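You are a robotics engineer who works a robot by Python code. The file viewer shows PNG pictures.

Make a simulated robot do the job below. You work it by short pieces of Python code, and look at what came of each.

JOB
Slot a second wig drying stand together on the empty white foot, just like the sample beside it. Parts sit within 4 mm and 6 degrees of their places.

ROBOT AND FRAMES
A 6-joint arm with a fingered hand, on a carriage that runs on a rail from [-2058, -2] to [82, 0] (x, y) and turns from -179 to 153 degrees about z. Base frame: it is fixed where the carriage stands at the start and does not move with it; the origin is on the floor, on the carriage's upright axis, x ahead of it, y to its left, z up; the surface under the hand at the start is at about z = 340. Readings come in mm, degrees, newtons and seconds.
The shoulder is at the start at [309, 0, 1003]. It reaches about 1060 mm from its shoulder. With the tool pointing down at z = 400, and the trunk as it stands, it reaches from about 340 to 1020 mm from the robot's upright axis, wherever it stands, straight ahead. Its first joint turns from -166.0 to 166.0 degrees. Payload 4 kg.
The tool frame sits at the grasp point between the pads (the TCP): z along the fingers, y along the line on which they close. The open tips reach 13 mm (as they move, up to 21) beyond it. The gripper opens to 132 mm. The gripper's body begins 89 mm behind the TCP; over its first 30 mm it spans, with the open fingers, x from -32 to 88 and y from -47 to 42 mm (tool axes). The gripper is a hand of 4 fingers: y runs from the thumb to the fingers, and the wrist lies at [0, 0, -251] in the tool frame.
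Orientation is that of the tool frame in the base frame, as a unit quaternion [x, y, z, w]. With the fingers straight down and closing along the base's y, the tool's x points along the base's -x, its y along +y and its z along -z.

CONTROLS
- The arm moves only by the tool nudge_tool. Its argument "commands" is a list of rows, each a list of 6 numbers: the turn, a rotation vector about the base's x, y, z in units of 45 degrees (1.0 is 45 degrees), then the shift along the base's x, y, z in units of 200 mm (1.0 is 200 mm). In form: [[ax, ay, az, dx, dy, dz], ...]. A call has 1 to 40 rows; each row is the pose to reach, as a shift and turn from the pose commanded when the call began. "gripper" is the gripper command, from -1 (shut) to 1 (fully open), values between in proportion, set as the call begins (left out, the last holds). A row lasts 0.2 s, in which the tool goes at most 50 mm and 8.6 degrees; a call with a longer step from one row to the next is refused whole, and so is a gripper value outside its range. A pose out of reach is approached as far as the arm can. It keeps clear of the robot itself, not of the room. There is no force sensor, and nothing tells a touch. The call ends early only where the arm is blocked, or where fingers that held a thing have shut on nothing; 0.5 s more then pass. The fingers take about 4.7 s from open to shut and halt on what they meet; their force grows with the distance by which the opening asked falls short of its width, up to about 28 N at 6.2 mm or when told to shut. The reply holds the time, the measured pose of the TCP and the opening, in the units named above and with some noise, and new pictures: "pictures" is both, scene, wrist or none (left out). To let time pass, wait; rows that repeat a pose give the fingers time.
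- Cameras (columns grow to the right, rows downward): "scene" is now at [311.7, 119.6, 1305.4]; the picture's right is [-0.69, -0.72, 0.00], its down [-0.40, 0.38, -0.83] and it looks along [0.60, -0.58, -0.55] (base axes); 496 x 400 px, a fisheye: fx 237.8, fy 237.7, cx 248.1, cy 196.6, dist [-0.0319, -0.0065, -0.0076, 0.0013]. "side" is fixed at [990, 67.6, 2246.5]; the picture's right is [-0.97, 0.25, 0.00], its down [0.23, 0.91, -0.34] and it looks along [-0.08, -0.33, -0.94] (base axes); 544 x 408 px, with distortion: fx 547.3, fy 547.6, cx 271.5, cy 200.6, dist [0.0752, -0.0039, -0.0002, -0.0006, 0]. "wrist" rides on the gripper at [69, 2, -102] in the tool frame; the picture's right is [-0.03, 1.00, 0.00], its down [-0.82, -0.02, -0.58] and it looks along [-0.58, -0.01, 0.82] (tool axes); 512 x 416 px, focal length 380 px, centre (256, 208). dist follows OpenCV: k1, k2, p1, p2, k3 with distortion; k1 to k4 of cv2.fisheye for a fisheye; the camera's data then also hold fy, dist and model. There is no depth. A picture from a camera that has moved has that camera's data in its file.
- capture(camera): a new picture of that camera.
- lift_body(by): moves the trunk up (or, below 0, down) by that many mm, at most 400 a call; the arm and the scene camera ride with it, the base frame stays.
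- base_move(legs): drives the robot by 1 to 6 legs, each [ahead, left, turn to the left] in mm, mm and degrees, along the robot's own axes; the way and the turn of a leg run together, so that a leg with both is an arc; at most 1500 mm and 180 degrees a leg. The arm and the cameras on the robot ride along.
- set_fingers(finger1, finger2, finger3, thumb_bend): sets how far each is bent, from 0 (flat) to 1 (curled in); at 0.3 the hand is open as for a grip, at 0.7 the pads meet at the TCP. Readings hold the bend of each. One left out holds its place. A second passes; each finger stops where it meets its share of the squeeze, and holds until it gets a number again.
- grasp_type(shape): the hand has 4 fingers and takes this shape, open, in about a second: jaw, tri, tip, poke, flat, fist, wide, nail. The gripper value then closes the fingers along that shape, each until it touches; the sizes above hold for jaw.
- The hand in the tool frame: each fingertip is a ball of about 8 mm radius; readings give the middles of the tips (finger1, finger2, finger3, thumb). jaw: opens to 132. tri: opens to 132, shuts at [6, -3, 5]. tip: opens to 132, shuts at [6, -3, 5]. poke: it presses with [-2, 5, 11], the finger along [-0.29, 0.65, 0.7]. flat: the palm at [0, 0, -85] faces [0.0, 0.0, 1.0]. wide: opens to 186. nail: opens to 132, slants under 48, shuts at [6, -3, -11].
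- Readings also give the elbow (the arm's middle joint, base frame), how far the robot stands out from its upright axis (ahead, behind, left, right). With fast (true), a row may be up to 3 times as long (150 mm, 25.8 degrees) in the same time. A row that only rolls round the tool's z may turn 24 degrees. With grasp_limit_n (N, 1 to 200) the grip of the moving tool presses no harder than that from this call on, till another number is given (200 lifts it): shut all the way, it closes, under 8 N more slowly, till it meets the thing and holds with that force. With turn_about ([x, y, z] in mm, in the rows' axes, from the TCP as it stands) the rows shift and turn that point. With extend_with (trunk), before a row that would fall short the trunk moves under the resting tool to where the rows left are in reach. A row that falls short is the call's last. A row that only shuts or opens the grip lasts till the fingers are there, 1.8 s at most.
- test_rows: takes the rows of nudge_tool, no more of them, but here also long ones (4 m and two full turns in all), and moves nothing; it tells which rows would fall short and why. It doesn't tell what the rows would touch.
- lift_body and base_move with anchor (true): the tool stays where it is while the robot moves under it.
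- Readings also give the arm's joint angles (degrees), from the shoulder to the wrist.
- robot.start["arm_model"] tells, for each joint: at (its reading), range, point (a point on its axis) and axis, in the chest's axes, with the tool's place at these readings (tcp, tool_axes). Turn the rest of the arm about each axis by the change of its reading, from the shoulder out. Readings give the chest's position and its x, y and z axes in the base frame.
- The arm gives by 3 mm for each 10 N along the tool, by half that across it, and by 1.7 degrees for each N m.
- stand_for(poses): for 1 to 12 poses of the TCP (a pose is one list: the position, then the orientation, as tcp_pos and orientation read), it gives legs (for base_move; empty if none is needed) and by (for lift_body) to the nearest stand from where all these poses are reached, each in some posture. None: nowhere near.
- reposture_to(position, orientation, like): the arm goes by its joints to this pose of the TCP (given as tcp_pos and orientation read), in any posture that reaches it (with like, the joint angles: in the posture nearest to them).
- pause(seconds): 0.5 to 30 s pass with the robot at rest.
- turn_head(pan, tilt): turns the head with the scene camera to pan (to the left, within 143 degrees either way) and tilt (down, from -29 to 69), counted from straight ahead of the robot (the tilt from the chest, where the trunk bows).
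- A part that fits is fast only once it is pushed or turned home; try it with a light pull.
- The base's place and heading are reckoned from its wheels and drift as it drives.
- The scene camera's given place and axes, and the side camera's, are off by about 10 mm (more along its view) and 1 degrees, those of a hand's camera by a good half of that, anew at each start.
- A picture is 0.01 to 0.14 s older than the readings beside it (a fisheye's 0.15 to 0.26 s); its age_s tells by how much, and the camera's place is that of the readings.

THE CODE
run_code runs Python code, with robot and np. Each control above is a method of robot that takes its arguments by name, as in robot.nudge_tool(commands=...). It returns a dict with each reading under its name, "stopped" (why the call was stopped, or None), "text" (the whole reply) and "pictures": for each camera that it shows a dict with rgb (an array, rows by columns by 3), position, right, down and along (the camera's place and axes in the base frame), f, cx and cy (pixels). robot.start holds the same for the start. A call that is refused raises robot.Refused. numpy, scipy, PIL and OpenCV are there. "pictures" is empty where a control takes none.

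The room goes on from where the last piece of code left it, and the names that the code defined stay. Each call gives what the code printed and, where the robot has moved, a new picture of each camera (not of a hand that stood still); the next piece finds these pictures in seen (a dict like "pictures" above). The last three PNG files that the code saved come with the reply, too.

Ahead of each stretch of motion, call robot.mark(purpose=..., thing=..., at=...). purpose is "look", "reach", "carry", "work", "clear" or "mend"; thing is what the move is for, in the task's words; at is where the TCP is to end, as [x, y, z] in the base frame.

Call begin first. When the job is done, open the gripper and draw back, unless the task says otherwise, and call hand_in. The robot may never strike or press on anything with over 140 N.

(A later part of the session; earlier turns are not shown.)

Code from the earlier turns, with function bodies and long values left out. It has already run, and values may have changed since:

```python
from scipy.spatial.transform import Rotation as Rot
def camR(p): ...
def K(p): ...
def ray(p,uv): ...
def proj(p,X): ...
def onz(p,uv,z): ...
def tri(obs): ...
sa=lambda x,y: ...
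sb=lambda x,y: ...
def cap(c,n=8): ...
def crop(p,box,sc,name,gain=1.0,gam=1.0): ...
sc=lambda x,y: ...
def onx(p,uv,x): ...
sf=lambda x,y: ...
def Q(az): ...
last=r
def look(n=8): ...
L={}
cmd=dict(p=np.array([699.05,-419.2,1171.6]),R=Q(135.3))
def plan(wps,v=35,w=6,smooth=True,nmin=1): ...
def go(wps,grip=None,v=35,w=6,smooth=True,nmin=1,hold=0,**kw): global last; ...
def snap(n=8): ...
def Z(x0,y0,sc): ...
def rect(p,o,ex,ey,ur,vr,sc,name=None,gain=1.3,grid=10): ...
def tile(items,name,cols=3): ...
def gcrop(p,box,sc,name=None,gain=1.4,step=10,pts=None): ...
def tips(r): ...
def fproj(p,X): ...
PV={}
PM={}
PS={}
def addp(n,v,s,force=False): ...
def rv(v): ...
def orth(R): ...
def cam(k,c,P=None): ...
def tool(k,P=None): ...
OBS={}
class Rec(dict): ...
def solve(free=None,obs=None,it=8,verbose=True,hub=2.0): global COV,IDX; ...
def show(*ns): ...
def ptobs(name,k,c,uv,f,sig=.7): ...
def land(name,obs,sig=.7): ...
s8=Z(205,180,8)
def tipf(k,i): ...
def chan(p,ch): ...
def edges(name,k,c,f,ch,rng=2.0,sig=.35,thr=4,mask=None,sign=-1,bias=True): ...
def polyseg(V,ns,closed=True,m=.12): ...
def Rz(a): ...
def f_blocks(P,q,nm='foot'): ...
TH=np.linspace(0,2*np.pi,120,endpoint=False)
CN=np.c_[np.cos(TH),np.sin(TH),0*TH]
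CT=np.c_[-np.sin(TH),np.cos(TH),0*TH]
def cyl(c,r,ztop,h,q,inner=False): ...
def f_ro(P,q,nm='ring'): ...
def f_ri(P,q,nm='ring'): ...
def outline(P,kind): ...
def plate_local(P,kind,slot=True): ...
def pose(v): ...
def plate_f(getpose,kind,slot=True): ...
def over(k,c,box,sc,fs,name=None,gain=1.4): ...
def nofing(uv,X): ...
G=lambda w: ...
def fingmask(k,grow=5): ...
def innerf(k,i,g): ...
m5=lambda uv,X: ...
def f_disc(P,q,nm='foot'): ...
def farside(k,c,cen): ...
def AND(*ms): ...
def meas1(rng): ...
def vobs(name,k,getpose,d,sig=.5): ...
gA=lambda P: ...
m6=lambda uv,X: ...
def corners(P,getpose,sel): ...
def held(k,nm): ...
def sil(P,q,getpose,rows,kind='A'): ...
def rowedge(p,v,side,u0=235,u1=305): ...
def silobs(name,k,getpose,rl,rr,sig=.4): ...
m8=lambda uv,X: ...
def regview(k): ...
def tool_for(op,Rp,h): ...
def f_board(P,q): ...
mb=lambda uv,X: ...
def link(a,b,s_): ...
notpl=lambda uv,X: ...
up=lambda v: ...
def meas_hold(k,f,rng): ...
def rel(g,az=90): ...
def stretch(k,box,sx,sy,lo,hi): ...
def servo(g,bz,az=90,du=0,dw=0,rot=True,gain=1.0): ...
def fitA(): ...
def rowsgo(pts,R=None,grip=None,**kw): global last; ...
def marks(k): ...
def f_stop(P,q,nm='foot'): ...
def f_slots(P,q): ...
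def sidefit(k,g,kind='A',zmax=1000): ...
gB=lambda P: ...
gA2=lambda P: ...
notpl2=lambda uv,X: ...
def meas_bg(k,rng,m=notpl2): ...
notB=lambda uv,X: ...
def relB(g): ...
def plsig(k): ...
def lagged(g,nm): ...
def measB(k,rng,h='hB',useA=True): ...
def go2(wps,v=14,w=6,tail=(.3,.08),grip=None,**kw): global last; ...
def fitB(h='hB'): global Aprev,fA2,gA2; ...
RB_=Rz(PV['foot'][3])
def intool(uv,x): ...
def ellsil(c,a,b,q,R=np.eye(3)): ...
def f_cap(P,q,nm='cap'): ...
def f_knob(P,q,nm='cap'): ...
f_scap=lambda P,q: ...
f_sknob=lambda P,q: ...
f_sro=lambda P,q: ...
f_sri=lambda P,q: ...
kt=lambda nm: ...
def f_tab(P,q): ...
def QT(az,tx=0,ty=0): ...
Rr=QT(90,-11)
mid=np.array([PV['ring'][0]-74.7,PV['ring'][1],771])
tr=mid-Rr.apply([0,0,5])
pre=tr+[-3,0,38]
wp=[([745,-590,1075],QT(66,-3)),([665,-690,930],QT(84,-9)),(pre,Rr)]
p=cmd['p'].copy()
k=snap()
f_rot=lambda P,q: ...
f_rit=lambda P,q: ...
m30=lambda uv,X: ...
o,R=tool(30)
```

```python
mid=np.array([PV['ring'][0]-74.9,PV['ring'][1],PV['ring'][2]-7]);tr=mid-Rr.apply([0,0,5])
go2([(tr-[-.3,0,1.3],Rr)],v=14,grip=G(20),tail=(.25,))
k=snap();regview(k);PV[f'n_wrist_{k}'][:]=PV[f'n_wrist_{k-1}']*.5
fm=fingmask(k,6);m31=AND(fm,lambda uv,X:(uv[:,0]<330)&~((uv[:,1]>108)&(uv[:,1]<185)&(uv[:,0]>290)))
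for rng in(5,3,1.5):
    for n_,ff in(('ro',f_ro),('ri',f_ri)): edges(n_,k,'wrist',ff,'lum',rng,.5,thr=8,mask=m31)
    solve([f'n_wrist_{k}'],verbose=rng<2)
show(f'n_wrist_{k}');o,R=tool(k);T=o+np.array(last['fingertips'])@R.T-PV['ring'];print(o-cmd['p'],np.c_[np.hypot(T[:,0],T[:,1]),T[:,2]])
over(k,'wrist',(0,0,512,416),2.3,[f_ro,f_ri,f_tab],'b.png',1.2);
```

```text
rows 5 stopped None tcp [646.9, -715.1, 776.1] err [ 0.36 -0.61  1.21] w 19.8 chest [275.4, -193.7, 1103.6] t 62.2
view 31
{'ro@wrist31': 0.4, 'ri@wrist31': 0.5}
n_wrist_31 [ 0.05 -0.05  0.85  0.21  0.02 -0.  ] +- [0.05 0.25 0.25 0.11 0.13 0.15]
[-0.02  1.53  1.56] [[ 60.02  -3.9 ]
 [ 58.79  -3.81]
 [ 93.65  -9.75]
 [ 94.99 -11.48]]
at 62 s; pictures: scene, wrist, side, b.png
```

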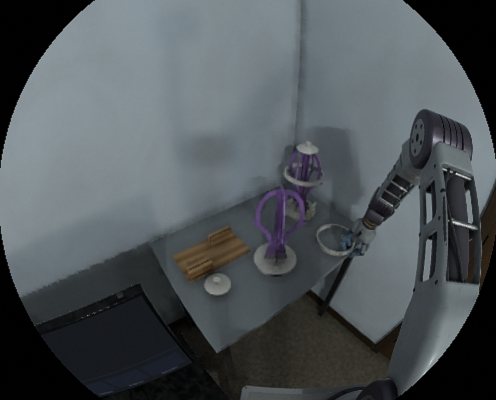

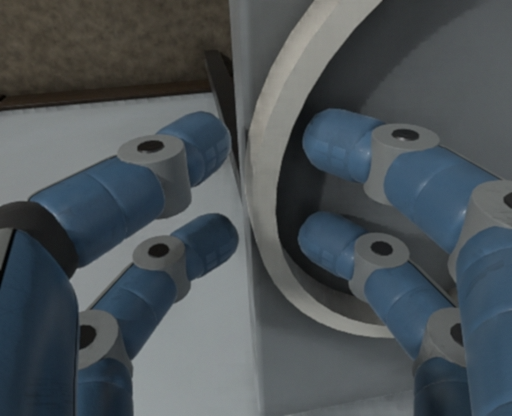

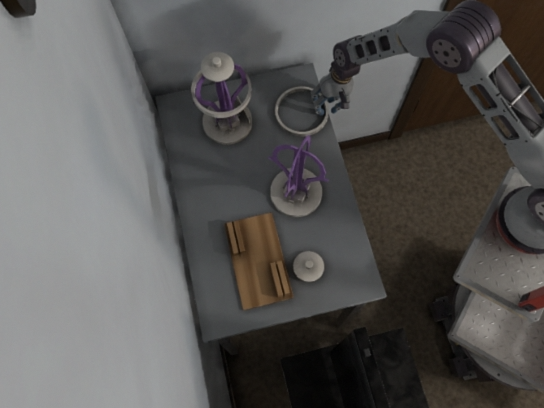

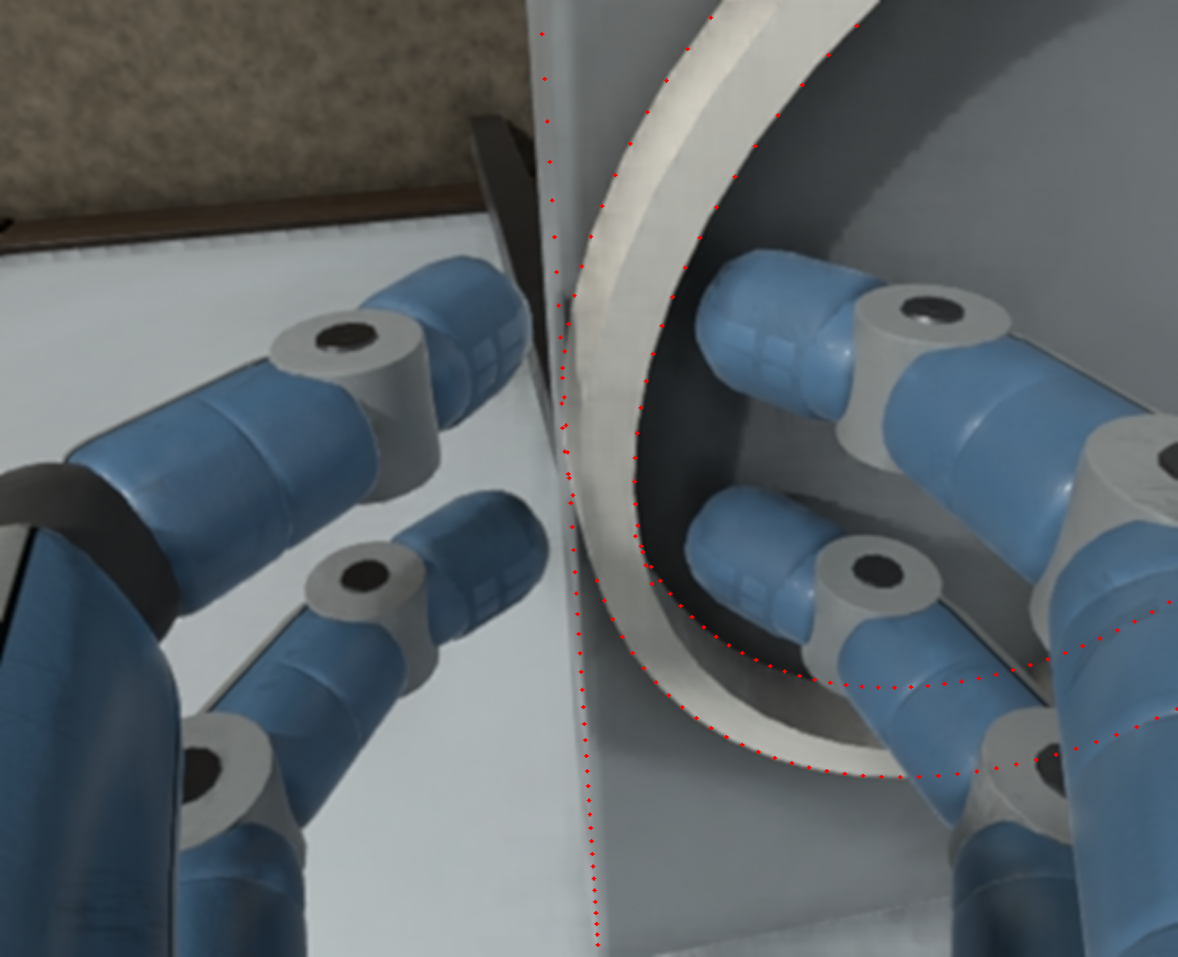

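```python
go([(cmd['p']+[0,-.8,0],None)],grip=-1,nmin=2,hold=2,grasp_limit_n=17)
print(last['fingertips'])
robot.mark(purpose='carry',thing='white ring, over the crossed plates',at=[729,-476,953])
go2([(cmd['p']+[0,4,60],None)],v=16,tail=(.3,))
print(last['fingertips'])
k=snap();regview(k)
o31,R31=tool(31);c=R31.T@(PV['ring']-o31);print(c)
addp('hR',[*c,11,0,0],[2,2,10,8,4,.01])
def ringm(getpose,inner,top=False):
    def f(P,q):
        o,R=getpose(P);D=P['ringd'];N=(-CN if inner else CN)@R.T;X=o+(CN*D[1 if inner else 0])@R.T
        if not top: X=X-np.outer(((q['position']-X)*N).sum(1)>0,R[:,2]*D[2])
        return X,CT@R.T,N
    return f
gR=held(k,'hR')
tile([over(k,'wrist',(0,0,512,416),1.6,[ringm(gR,0),ringm(gR,1)],None,1.2),over(k,'scene',(305,195,395,270),8,[ringm(gR,0),ringm(gR,1)])],'a.png',2)
```

```text
rows 4 stopped None tcp [647.6, -715.0, 774.8] err [ 1.06  0.29 -0.09] [ 0.03  0.13 -0.32] w 1.0 chest [275.5, -193.7, 1103.6] t 64.3
[[18.0, 11.1, 4.9], [-18.4, 9.7, 5.2], [-17.8, -8.1, 4.5], [19.1, -6.8, 5.3]]
rows 6 stopped None tcp [647.3, -712.6, 833.0] err [ 0.76 -1.31 -1.89] w 1.0 chest [275.5, -193.7, 1103.6] t 65.8
[[18.0, 11.1, 4.9], [-18.4, 9.7, 5.2], [-18.0, -6.9, 4.2], [19.1, -6.8, 5.3]]
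view 32
[-1.12 74.58 12.44]
at 66 s; pictures: scene, wrist, side, a.png
```

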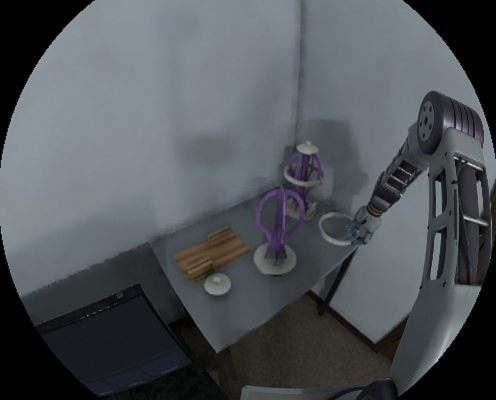

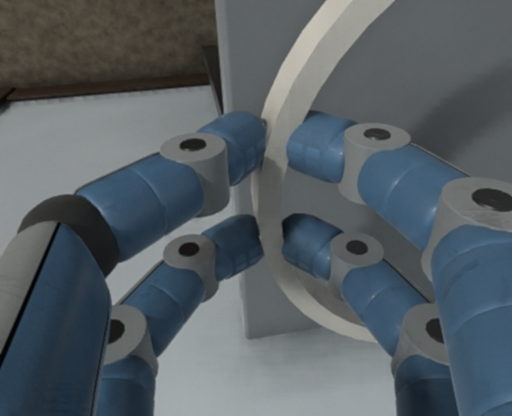

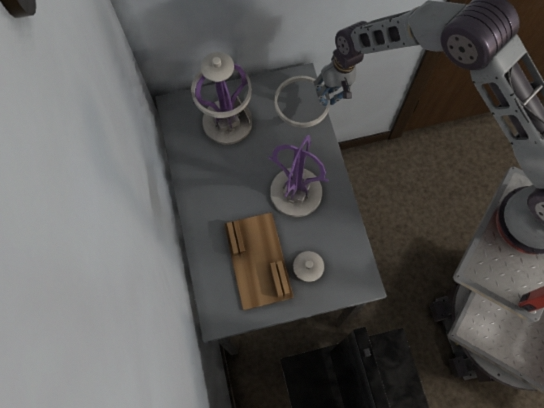

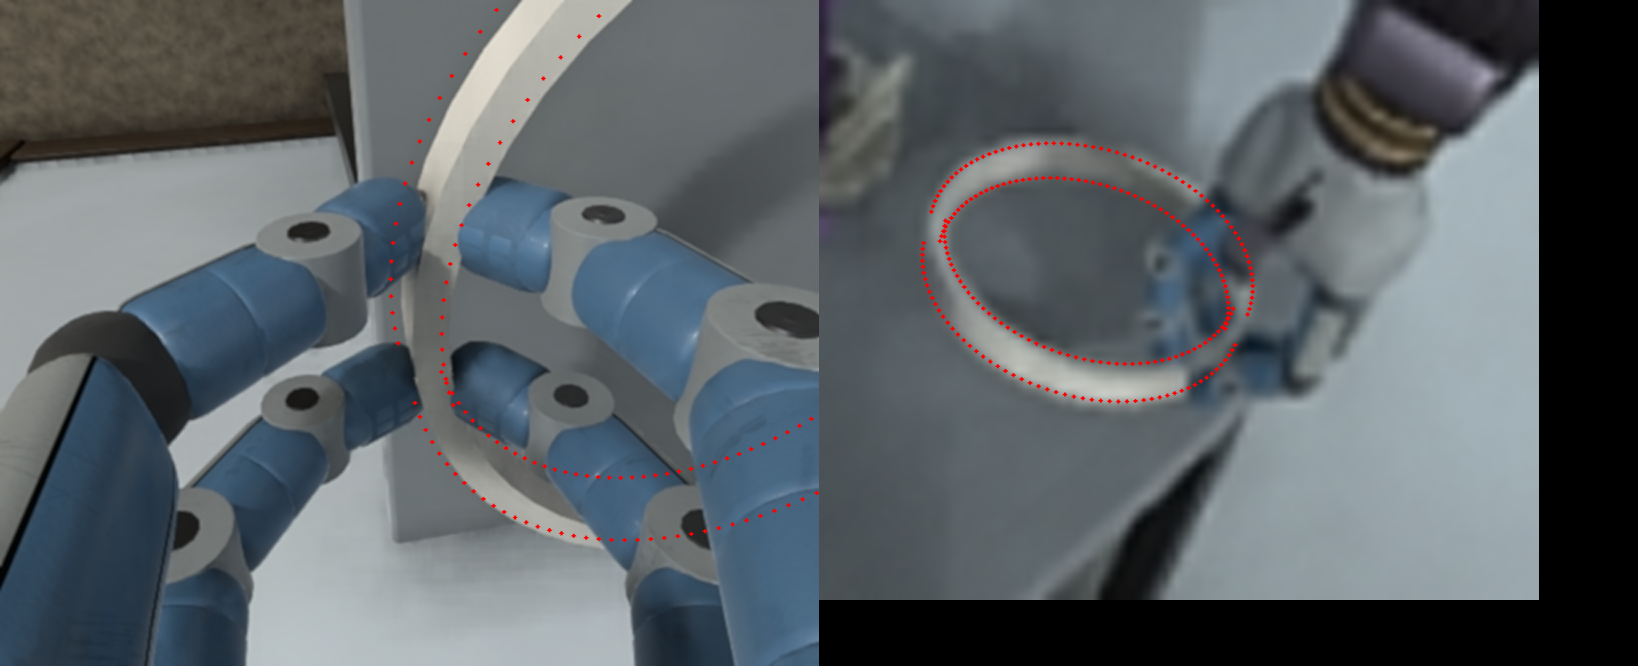

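```python
def fitR(k,nm,rngs=(18,10,5,2,1.5)):
    g=held(k,nm);fm=fingmask(k,3);gl=lagged(g,f'lag{k}');PS[f'lag{k}'][:]=1.5
    o,R=tool(k);far=lambda uv,X:((X-o)@R[:,1])>60
    mw=AND(fm,lambda uv,X:(uv[:,1]<108)|((uv[:,1]>185)&(uv[:,1]<210))|((uv[:,1]>280)&(uv[:,0]<350)))
    for rng in rngs:
        for i in(0,1):
            edges(f'R{i}',k,'wrist',ringm(g,i),'g',rng,.5,thr=10,mask=mw)
            edges(f'R{i}',k,'side',ringm(g,i),'g',1.5,.6,thr=10,mask=far);edges(f'R{i}',k,'scene',ringm(gl,i),'g',1.5,.6,thr=10,mask=far)
        solve([nm,f'lag{k}',f'n_wrist_{k}'],verbose=rng<2,hub=max(2,rng))
    show(nm,f'n_wrist_{k}',f'lag{k}');c,Rg=g(PV);print('ring',c,'normal tilt deg',np.degrees(Rg[:2,2]))
    o,R=tool(k);T=(o+np.array(L[k]['r']['fingertips'])@R.T-c)@Rg;print('tips r,h',np.c_[np.hypot(T[:,0],T[:,1]),T[:,2]].ravel(),'tool-cmd',o-L[k]['cmd']['p'])
    return g
PV['hR'][:3]=[-4,76,12];PM['hR'][:3]=[-4,76,12];PS['hR'][:2]=4
gR=fitR(32,'hR')
# stand axis after release (view 29)
addp('A_29',PV['A_28'],[6,6,.3,1.5,.5,.7]);addp('B_29',[*PV['A_28'][:3],0,0,52.3],[6,6,.5,1.5,.5,.7])
gA3=lambda P:pose(P['A_29']);gB3=lambda P:pose(P['B_29']);fA3=plate_f(gA3,'A',False);fB3=plate_f(gB3,'B',False)
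for rng in(3,2,1.5):
    measB(29,rng);OBS.pop('hB@scene29')
    edges('A2',30,'side',fA3,'pur',1.5,thr=4,mask=lambda uv,X:(np.hypot(*(X[:,:2]-PV['foot'][:2]).T)>40))
    edges('B2',30,'scene',fB3,'pur',1.5,thr=4,mask=lambda uv,X:(np.hypot(*(X[:,:2]-PV['foot'][:2]).T)>25)&(X[:,2]>810)&~((uv[:,0]>290)&(uv[:,1]<212)))
    solve(['A_29','B_29','n_wrist_29'],verbose=False)
show('A_29','B_29');rel(gA3);rel(gB3,0)
tile([over(32,'wrist',(0,0,512,416),1.6,[ringm(gR,0),ringm(gR,1)],None,1.2),over(32,'side',(260,60,350,135),8,[ringm(gR,0),ringm(gR,1)])],'a.png',2)
```

```text
{'R0@wrist32': 0.4, 'R0@side32': 0.6, 'R0@scene32': 0.8, 'R1@wrist32': 0.4, 'R1@side32': 0.7, 'R1@scene32': 1.1}
hR [-2.51 76.65 11.17  9.5  -1.36  0.  ] +- [0.29 0.07 0.78 0.45 0.25 0.01]
n_wrist_32 [-1.87  0.37 -0.21 -0.02  0.    0.01] +- [0.4  0.58 0.86 0.14 0.15 0.15]
lag32 [-1.18 -0.22 -0.22] +- [0.98 1.08 1.08]
ring [ 722.81 -714.33  837.46] normal tilt deg [-1.38  1.43]
tips r,h [68.85 -4.15 68.85 -5.54 84.95 -7.28 86.08 -7.48] tool-cmd [-1.11 -0.39 -0.94]
A_29 [ 803.66 -466.03 1052.66   -0.04   -0.06  142.63] +- [0.2  0.21 0.22 0.05 0.06 0.05]
B_29 [ 804.58 -466.53 1052.42    0.31   -0.12   52.43] +- [0.66 0.8  0.47 0.33 0.17 0.32]
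top [  0.09  -0.09 253.61] bottom [  0.37  -0.3  -26.16] rot [-0.04 -0.06  0.48]
top [  0.26  -0.94 253.37] bottom [  0.85   0.57 -26.4 ] rot [ 0.31 -0.12  0.28]
at 66 s; pictures: a.png
```

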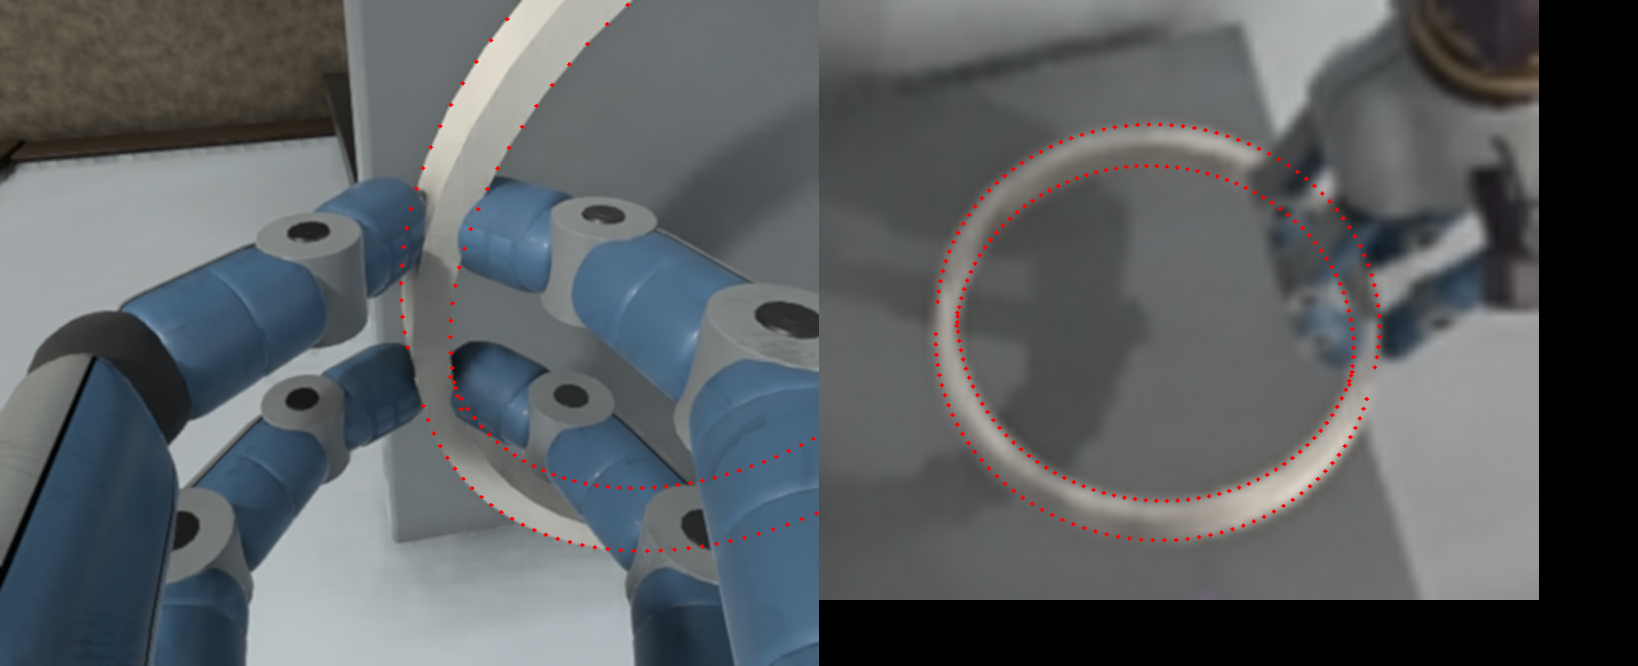

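```python
AX=np.array([803.8,-466.2])
def ringtool(c,az,tilt,h): return tool_for(c,Rz(az)@rv([-tilt,0,0]),h)
h=PV['hR'];azr=97.4+np.degrees(np.arctan2(2.3,77.4))
tp,tR=ringtool([*AX,1025],azr,1.5,h);d=tp[:2]-AX;print(tp,np.degrees(np.arctan2(d[1],d[0]))%360,tR.as_matrix())
wp=[ringtool([729,-695,960],92,1.5,h),ringtool([760,-592,1088],96,1.5,h),ringtool([798,-484,1092],98.5,1.5,h),ringtool([*AX,1066],azr,1.5,h),(tp,tR)]
go2(wp,v=26,w=4)
k=snap();regview(k);addp('hR2',PV['hR'],[1,1,6,4,2,.01]);gR=fitR(k,'hR2',(6,3,1.5))
def meas_stand(k,rng,mw):
    for n_,ff in(('A3',fA3),('B3',fB3)): edges(n_,k,'wrist',ff,'pur',rng,.5,thr=8,mask=mw)
tile([over(k,'wrist',(0,0,512,416),1.6,[ringm(gR,0),ringm(gR,1),fA3,fB3,f_disc],None,1.2),over(k,'scene',(235,150,335,280),5.2,[ringm(gR,0),ringm(gR,1)]),over(k,'side',(255,110,355,225),5.8,[ringm(gR,0),ringm(gR,1)])],'a.png',2)
```

```text
[ 727.01 -476.07 1021.4 ] 187.32715091942063 [[-0.16  0.97  0.18]
 [ 0.99  0.15  0.05]
 [ 0.02  0.19 -0.98]]
rows 25 stopped None tcp [726.6, -475.6, 1021.7] err [-0.41  0.47  0.3 ] w 1.0 chest [275.5, -193.7, 1103.6] t 71.3
view 33
{'R0@wrist33': 0.3, 'R0@side33': 0.3, 'R0@scene33': 0.3, 'R1@wrist33': 0.5, 'R1@side33': 0.6, 'R1@scene33': 0.7}
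hR2 [-2.06 76.67  9.32  8.35 -0.79  0.  ] +- [0.31 0.09 0.77 0.4  0.22 0.01]
n_wrist_33 [ 0.05  1.28 -0.56  0.02  0.02  0.04] +- [0.32 0.44 0.86 0.14 0.15 0.15]
lag33 [ 0.03  0.37 -0.23] +- [1.18 0.81 1.09]
ring [ 802.9  -464.49 1026.73] normal tilt deg [-2.55 -1.12]
tips r,h [68.54 -4.87 68.8  -5.87 84.92 -7.28 85.84 -7.85] tool-cmd [-0.53  1.59 -0.15]
at 71 s; pictures: scene, wrist, side, a.png
```

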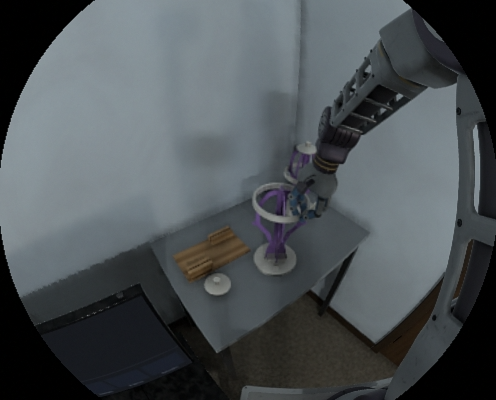

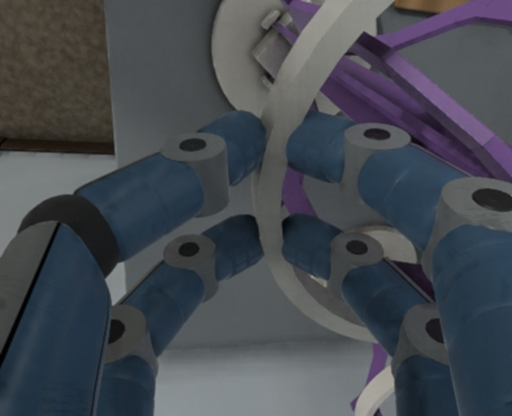

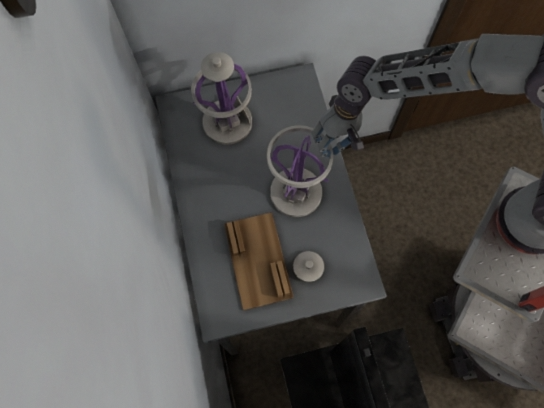

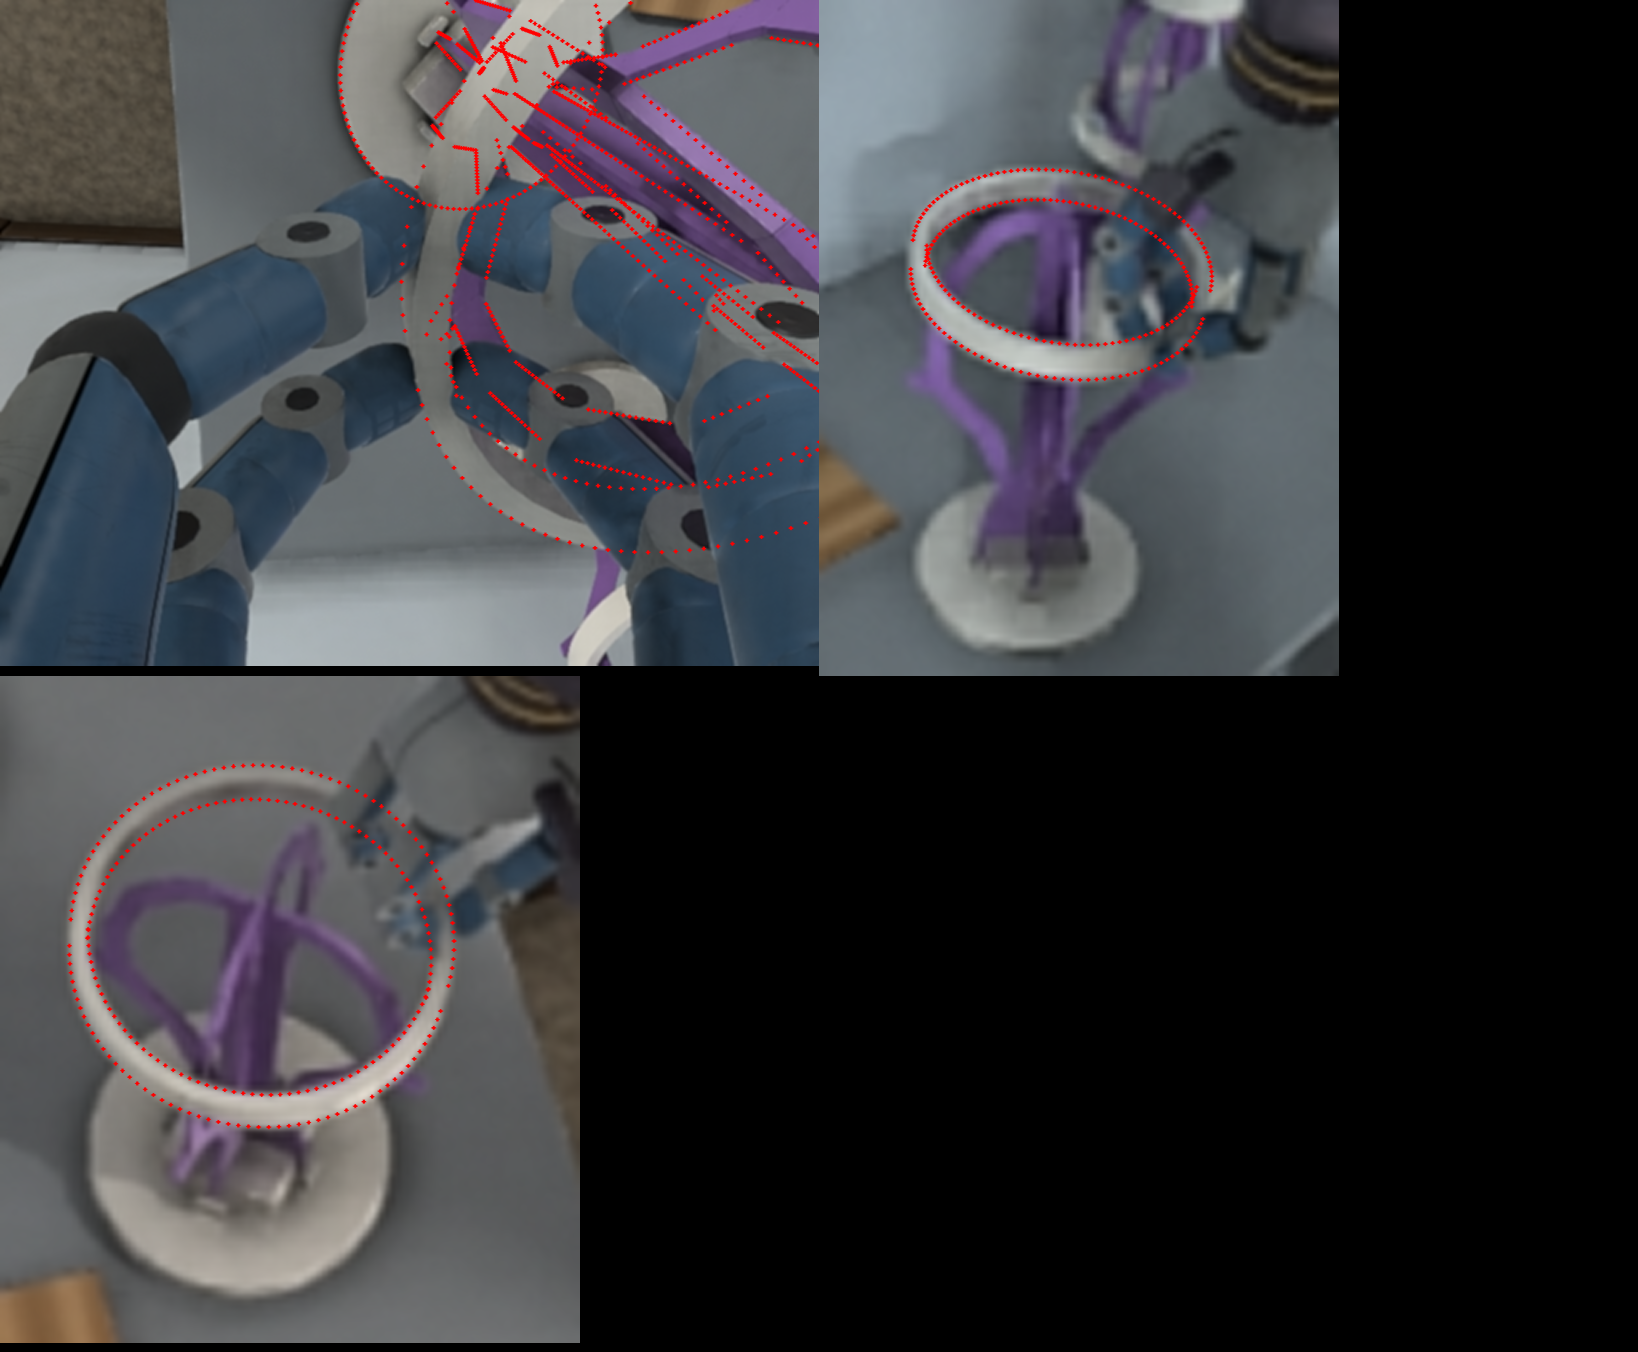

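```python
mS=lambda uv,X:((uv[:,0]>392)&(uv[:,1]<55+(uv[:,0]-392)*.8)&(uv[:,1]>3))
for rng in(3,1.5):
    meas_stand(33,rng,mS);edges('disc',33,'wrist',f_disc,'lum',rng,.5,thr=10,mask=lambda uv,X:(uv[:,0]<235)&(uv[:,1]>45)&(uv[:,1]<105))
    edges('tab',33,'wrist',f_tab,'lum',rng,.5,thr=8,sign=0,bias=False,mask=up(130));edges('tab',32,'wrist',f_tab,'lum',rng,1,thr=3,sign=0,bias=False,mask=up(100))
    link('hR','hR2',[.3,.2,.6,.4,.2,.01]);solve(['hR','hR2','n_wrist_32','n_wrist_33','lag32','lag33'],verbose=rng<2)
show('hR','hR2','n_wrist_33');c,Rg=gR(PV);print('ring',c,np.degrees(Rg[:2,2]),tool(33)[0]-cmd['p'])
for kk in(32,33):
    I=chan(L[kk]['wrist'],'g');print(I[195,246:258].round(0),I[332:344,355].round(0))
```

```text
{'R0@wrist32': 0.4, 'R0@side32': 0.7, 'R0@scene32': 0.8, 'R1@wrist32': 0.4, 'R1@side32': 0.7, 'R1@scene32': 1.2, 'R0@wrist33': 0.3, 'R0@side33': 0.3, 'R0@scene33': 0.3, 'R1@wrist33': 0.6, 'R1@side33': 0.6, 'R1@scene33': 0.8, 'A3@wrist33': 0.4, 'B3@wrist33': 0.5, 'disc@wrist33': 0.7, 'tab@wrist33': 0.3, 'tab@wrist32': 0.4, 'linkhRhR2': 0.2}
hR [-2.27 76.66 10.31  9.01 -1.08  0.  ] +- [0.22 0.06 0.53 0.31 0.17 0.01]
hR2 [-2.3  76.65 10.2   8.85 -1.06  0.  ] +- [0.23 0.08 0.53 0.28 0.16 0.01]
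n_wrist_33 [-0.29  0.72 -1.38  0.19 -0.12  0.03] +- [0.23 0.12 0.36 0.06 0.06 0.08]
ring [ 802.72 -465.26 1025.25] [-2.23 -0.94] [-0.87  1.03 -0.97]
[ 90.  90.  90.  89.  92. 107. 121. 119. 114. 111. 110. 105.] [145. 146. 146. 146. 145. 144. 136. 124. 117. 116. 119. 119.]
[86. 86. 87. 86. 86. 90. 97. 96. 92. 90. 88. 88.] [117. 118. 119. 120. 120. 120. 112.  94.  84.  85.  88.  91.]
at 71 s; pictures: none, as the robot has not moved
```

```python
def ringservo(g,ct,tilt):
    c,Rg=g(PV);n=Rg[:,2];a=np.radians(187.4);nt=np.r_[np.sin(np.radians(tilt))*np.array([np.cos(a),np.sin(a)]),np.cos(np.radians(tilt))]
    D=Rot.from_rotvec(np.cross(n,nt));return np.array(ct)+D.apply(cmd['p']-c),D*cmd['R']
go2([ringservo(gR,[803.3,-466.1,995],2.2),ringservo(gR,[803.3,-466.1,965],1.8),ringservo(gR,[803.5,-466.1,954.8],.4)],v=11,tail=(.3,))
k=snap();regview(k);addp('hR3',PV['hR2'],[1,1,6,4,2,.01]);gR=fitR(k,'hR3',(4,2,1.5))
tile([over(k,'wrist',(0,0,512,416),1.6,[ringm(gR,0),ringm(gR,1),fA3,fB3,f_disc],None,1.2),crop(L[k]['scene'],(235,150,335,280),5.2,None,1.4),crop(L[k]['side'],(255,110,355,225),5.8,None,1.4)],'a.png',2)
```

```text
rows 9 stopped None tcp [728.0, -477.8, 953.2] err [ 0.29 -0.85 -0.34] w 1.0 chest [275.5, -193.8, 1103.6] t 73.4
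view 34
{'R0@wrist34': 0.5, 'R0@side34': 0.3, 'R0@scene34': 0.5, 'R1@wrist34': 0.4, 'R1@side34': 0.5, 'R1@scene34': 0.9}
hR3 [-1.8  76.9   9.08  8.15 -0.96  0.  ] +- [0.39 0.18 0.91 0.48 0.29 0.01]
n_wrist_34 [-0.49 -0.24  0.19  0.02  0.01 -0.  ] +- [0.35 0.48 0.89 0.15 0.15 0.15]
lag34 [-0.18 -0.39  0.14] +- [1.17 0.79 1.18]
ring [ 804.18 -465.92  956.49] normal tilt deg [-1.12 -0.13]
tips r,h [68.67 -4.86 69.07 -5.96 85.17 -7.32 86.   -7.77] tool-cmd [-0.19  0.58 -0.45]
at 73 s; pictures: scene, wrist, side, a.png
```

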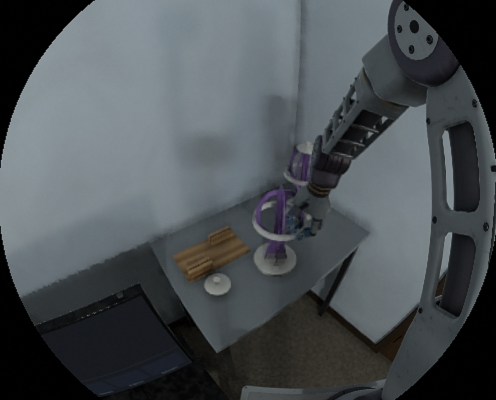

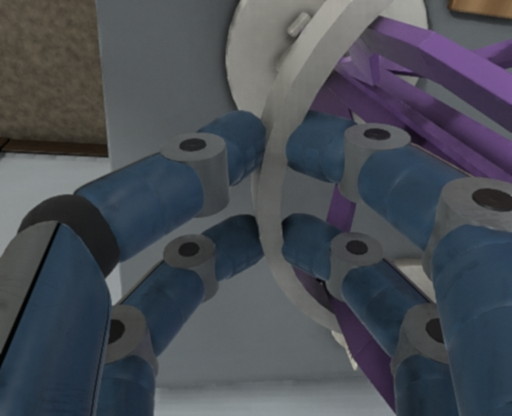

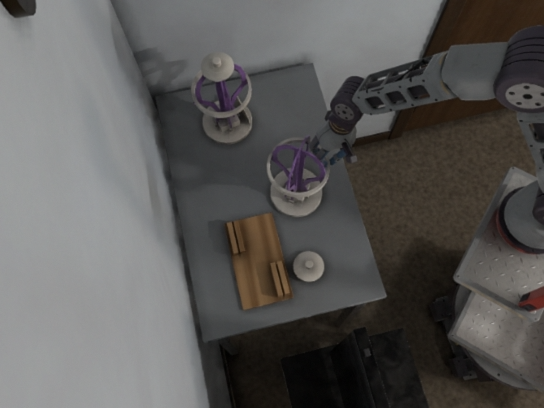

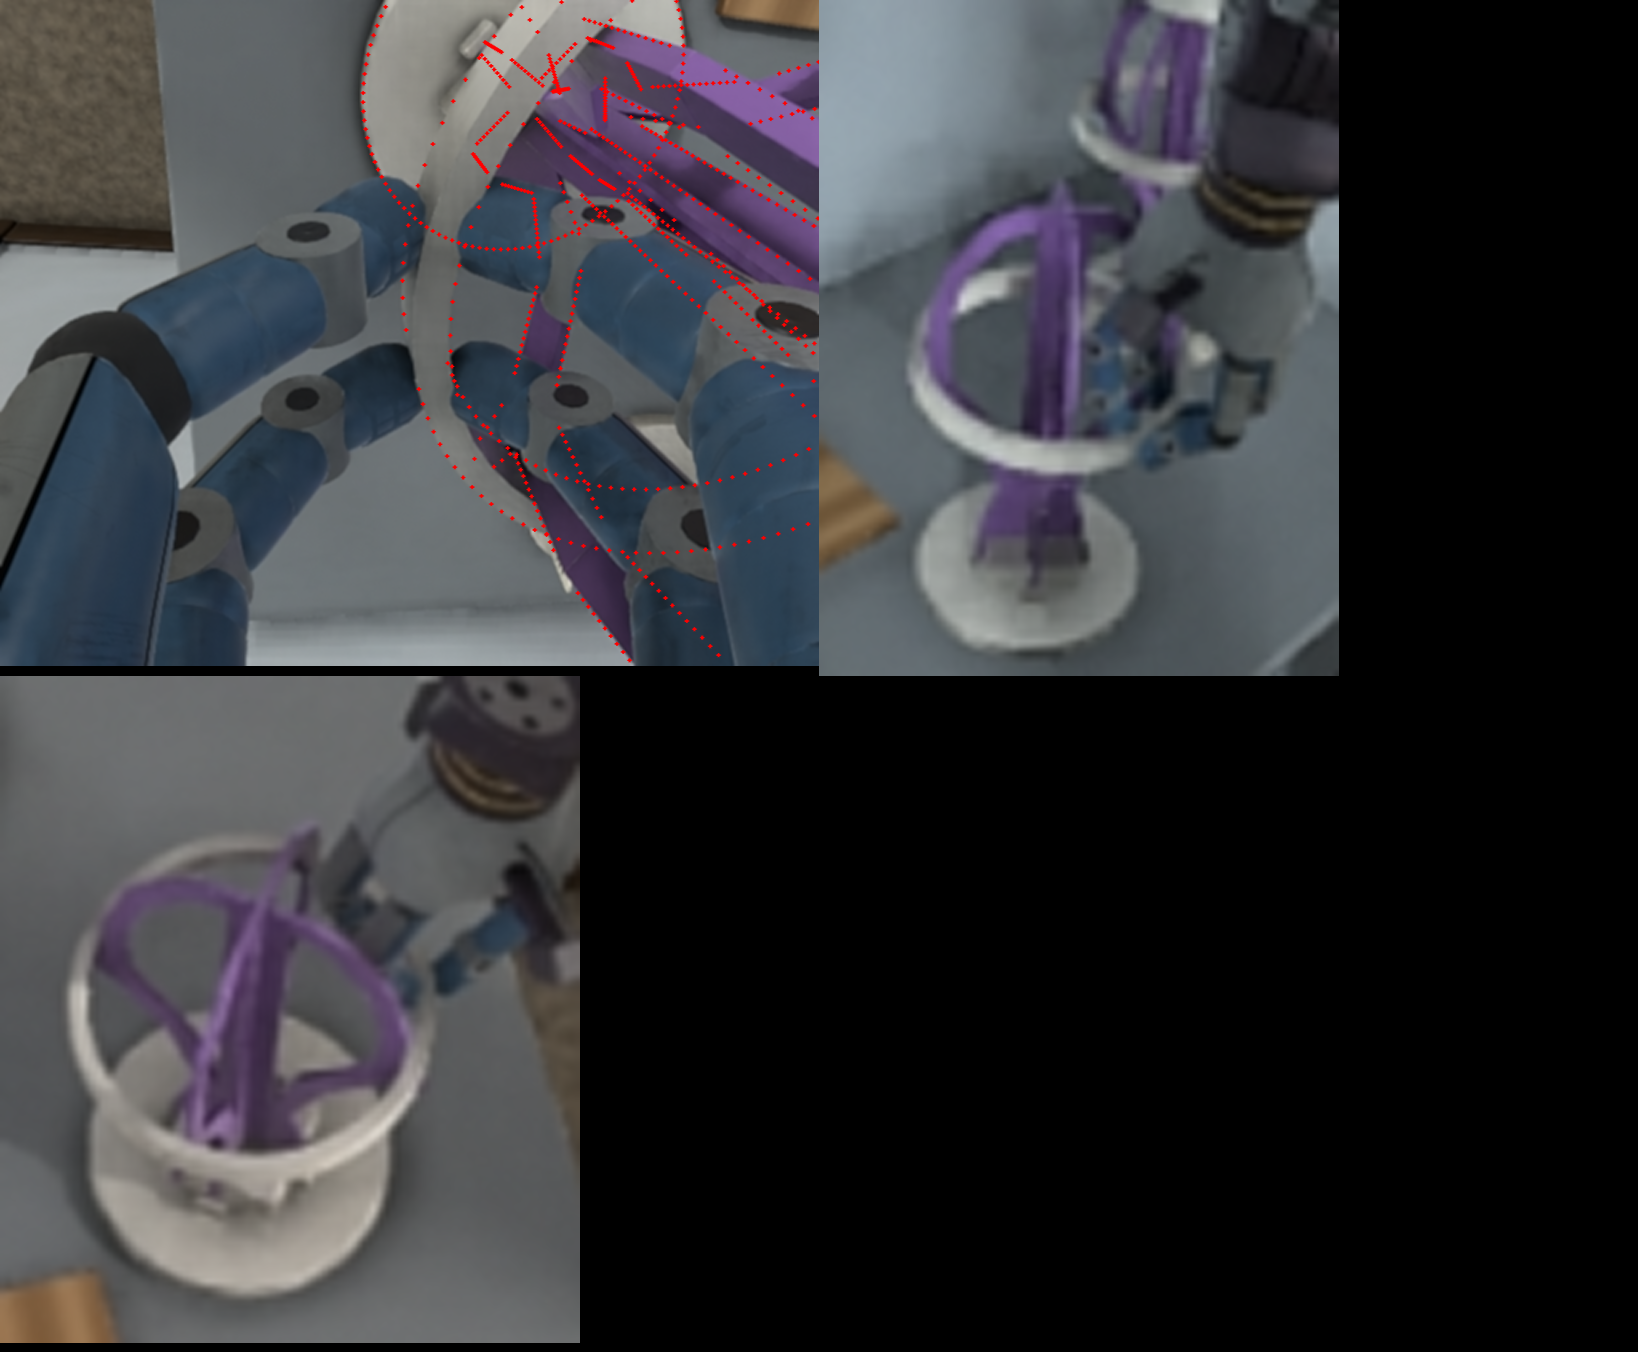

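```python
robot.mark(purpose='clear',thing='ring on the stand',at=[650,-440,985])
p=cmd['p'].copy();er=np.array([np.cos(np.radians(187.4)),np.sin(np.radians(187.4)),0]);R0=cmd['R']
rowsgo([p+[0,0,-.3],p+[0,0,-.5],p+[0,0,-.3]],grip=G(15))
Rout=R0*Rot.from_euler('x',-4,degrees=True)
go([(p+[0,0,15],Rout),(p+er*14+[0,0,24],Rout),(p+er*85+[0,12,26],QT(105,-8,5))],v=15,w=3)
k=snap();regview(k)
CP=PV['cap'].copy()
for az in(150,165,200):
    e=np.array([np.cos(np.radians(az)),np.sin(np.radians(az)),0]);Rl=QT(az,0,-50);pl=np.r_[CP[:2],795]+e*85
    print(az,pl,Rl.apply([0,0,1]),pl+Rl.apply([69,2,-102]),robot.test_rows(commands=plan([((cmd['p']+pl)/2+[-20,0,10],QT((az+105)/2,-4,-22)),(pl,Rl)])[0].tolist())['text'])
tile([crop(L[k]['scene'],(235,130,345,280),6,None,1.4),crop(L[k]['side'],(185,45,345,225),5,None,1.4)],'a.png',2)
```

```text
stopped None tcp [726.9, -479.0, 953.7] err [-0.81 -2.05  0.46] w 16.4 t 75.0 [[17.8, 16.0, 4.9], [-17.7, 16.0, 5.3], [-18.0, -16.5, 4.6], [17.7, -15.6, 5.1]]
rows 9 stopped None tcp [642.7, -476.4, 979.8] err [-0.72 -0.51  0.26] [ 0.12 -0.26  0.01] w 16.4 chest [275.4, -193.7, 1103.6] t 77.2
view 35
150 [ 752.96 -201.88  795.  ] [ 0.66 -0.38 -0.64] [ 647.88 -138.91  807.71] every row is in reach
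fingertips at the last pose, as now bent (base frame): [[754.0, -184.0, 778.0], [774.0, -196.0, 805.0], [758.0, -224.0, 805.0], [738.0, -212.0, 778.0]]
165 [ 744.47 -222.38  795.  ] [ 0.74 -0.2  -0.64] [ 626.67 -188.75  807.71] would fall short: row 8, 9, 10, 11, 12, 13, 14, 15, 16 (row 8: the arm can't take that pose from this posture; short by 17.0 mm and 4.0 degrees; another posture of the arm reaches the last pose; with extend_with the robot looks for a place from which the rows are in reach)
fingertips at the last pose, as now bent (base frame): [[741.0, -205.0, 778.0], [764.0, -211.0, 805.0], [755.0, -242.0, 805.0], [733.0, -236.0, 778.0]]
200 [ 746.7  -273.45  795.  ] [ 0.72  0.26 -0.64] [ 630.91 -313.47  807.71] would fall short: row 11, 12, 13, 14, 15, 16, 17, 18, 19, 20, 21, 22, 23 (row 11: the arm can't take that pose from this posture; short by 12.0 mm and 4.0 degrees; another posture of the arm reaches the last pose; with extend_with the robot looks for a place from which the rows are in reach)
fingertips at the last pose, as now bent (base frame): [[734.0, -261.0, 778.0], [756.0, -253.0, 805.0], [767.0, -283.0, 805.0], [745.0, -291.0, 778.0]]
at 77 s; pictures: scene, wrist, side, a.png
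```

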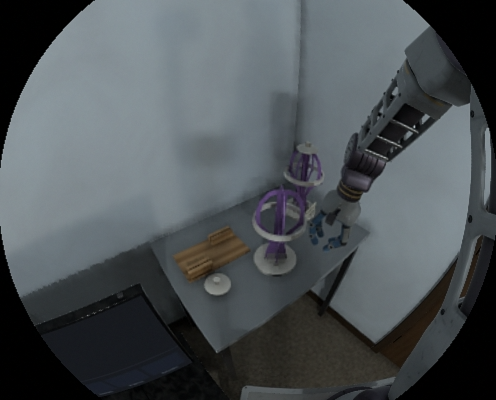

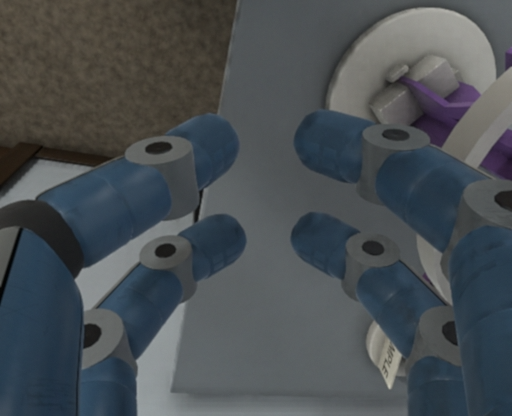

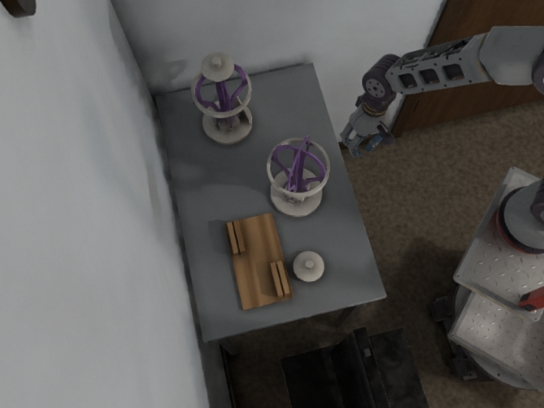

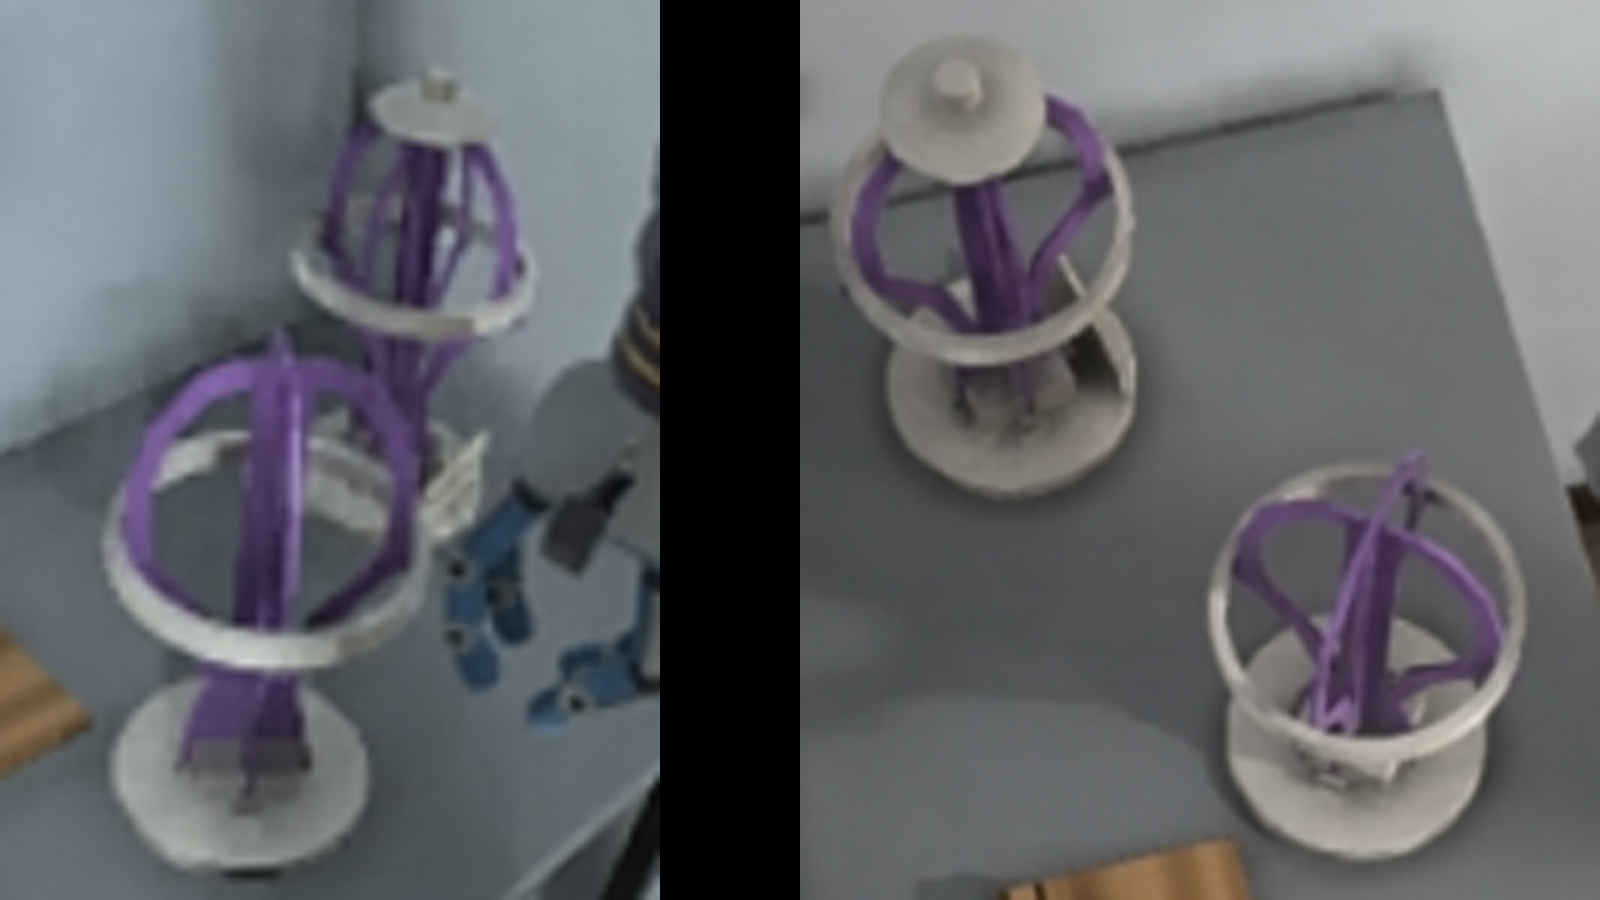

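```python
addp('ring2',[803.8,-466,955,0,0,0],[5,5,10,5,5,.01]);gR2=lambda P:pose(P['ring2'])
for rng in(2,1.5):
    for c in('side','scene'):
        for i in(0,1): edges(f'R2{i}',35,c,ringm(gR2,i),'g',rng,.6,thr=10)
    solve(['ring2'],verbose=False)
show('ring2','sring')
az=148;e=np.array([np.cos(np.radians(az)),np.sin(np.radians(az)),0]);Rl=QT(az,0,-50);pl=np.r_[CP[:2],796]+e*82
wp=[([690,-330,900],QT(124,-4,-20)),(pl+[-4,-8,22],QT(az-2,0,-47)),(pl,Rl)]
t=robot.test_rows(commands=plan(wp,30,6)[0].tolist())['text'];print(t)
if t.startswith('every'):
    robot.mark(purpose='look',thing="underside of the cap, on the way to grasp it",at=[float(x) for x in pl.round()])
    go2(wp,v=30,w=6,grip=G(60),tail=(.3,));k=snap();regview(k);print(last['joint angles'])
    over(k,'wrist',(140,130,390,310),5,[f_cap,f_knob],'a.png',1.2);crop(L[k]['wrist'],(160,160,370,290),6,'b.png',1.3,.7)
```

```text
ring2 [ 803.97 -465.79  955.34   -0.79    0.31    0.  ] +- [0.17 0.24 0.4  0.31 0.32 0.01]
sring [ 948.37 -737.    954.95] +- 
every row is in reach
fingertips at the last pose, as now bent (base frame): [[759.0, -183.0, 779.0], [779.0, -196.0, 806.0], [762.0, -223.0, 806.0], [742.0, -210.0, 779.0]]
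rows 17 stopped None tcp [756.8, -199.8, 796.3] err [-0.23  1.13  0.3 ] w 59.7 chest [275.4, -193.7, 1103.7] t 81.2
view 36
[-61.3, 51.4, 0.0, 138.2, -136.8, 56.5, 98.8]
at 81 s; pictures: scene, wrist, side, a.png, b.png
```

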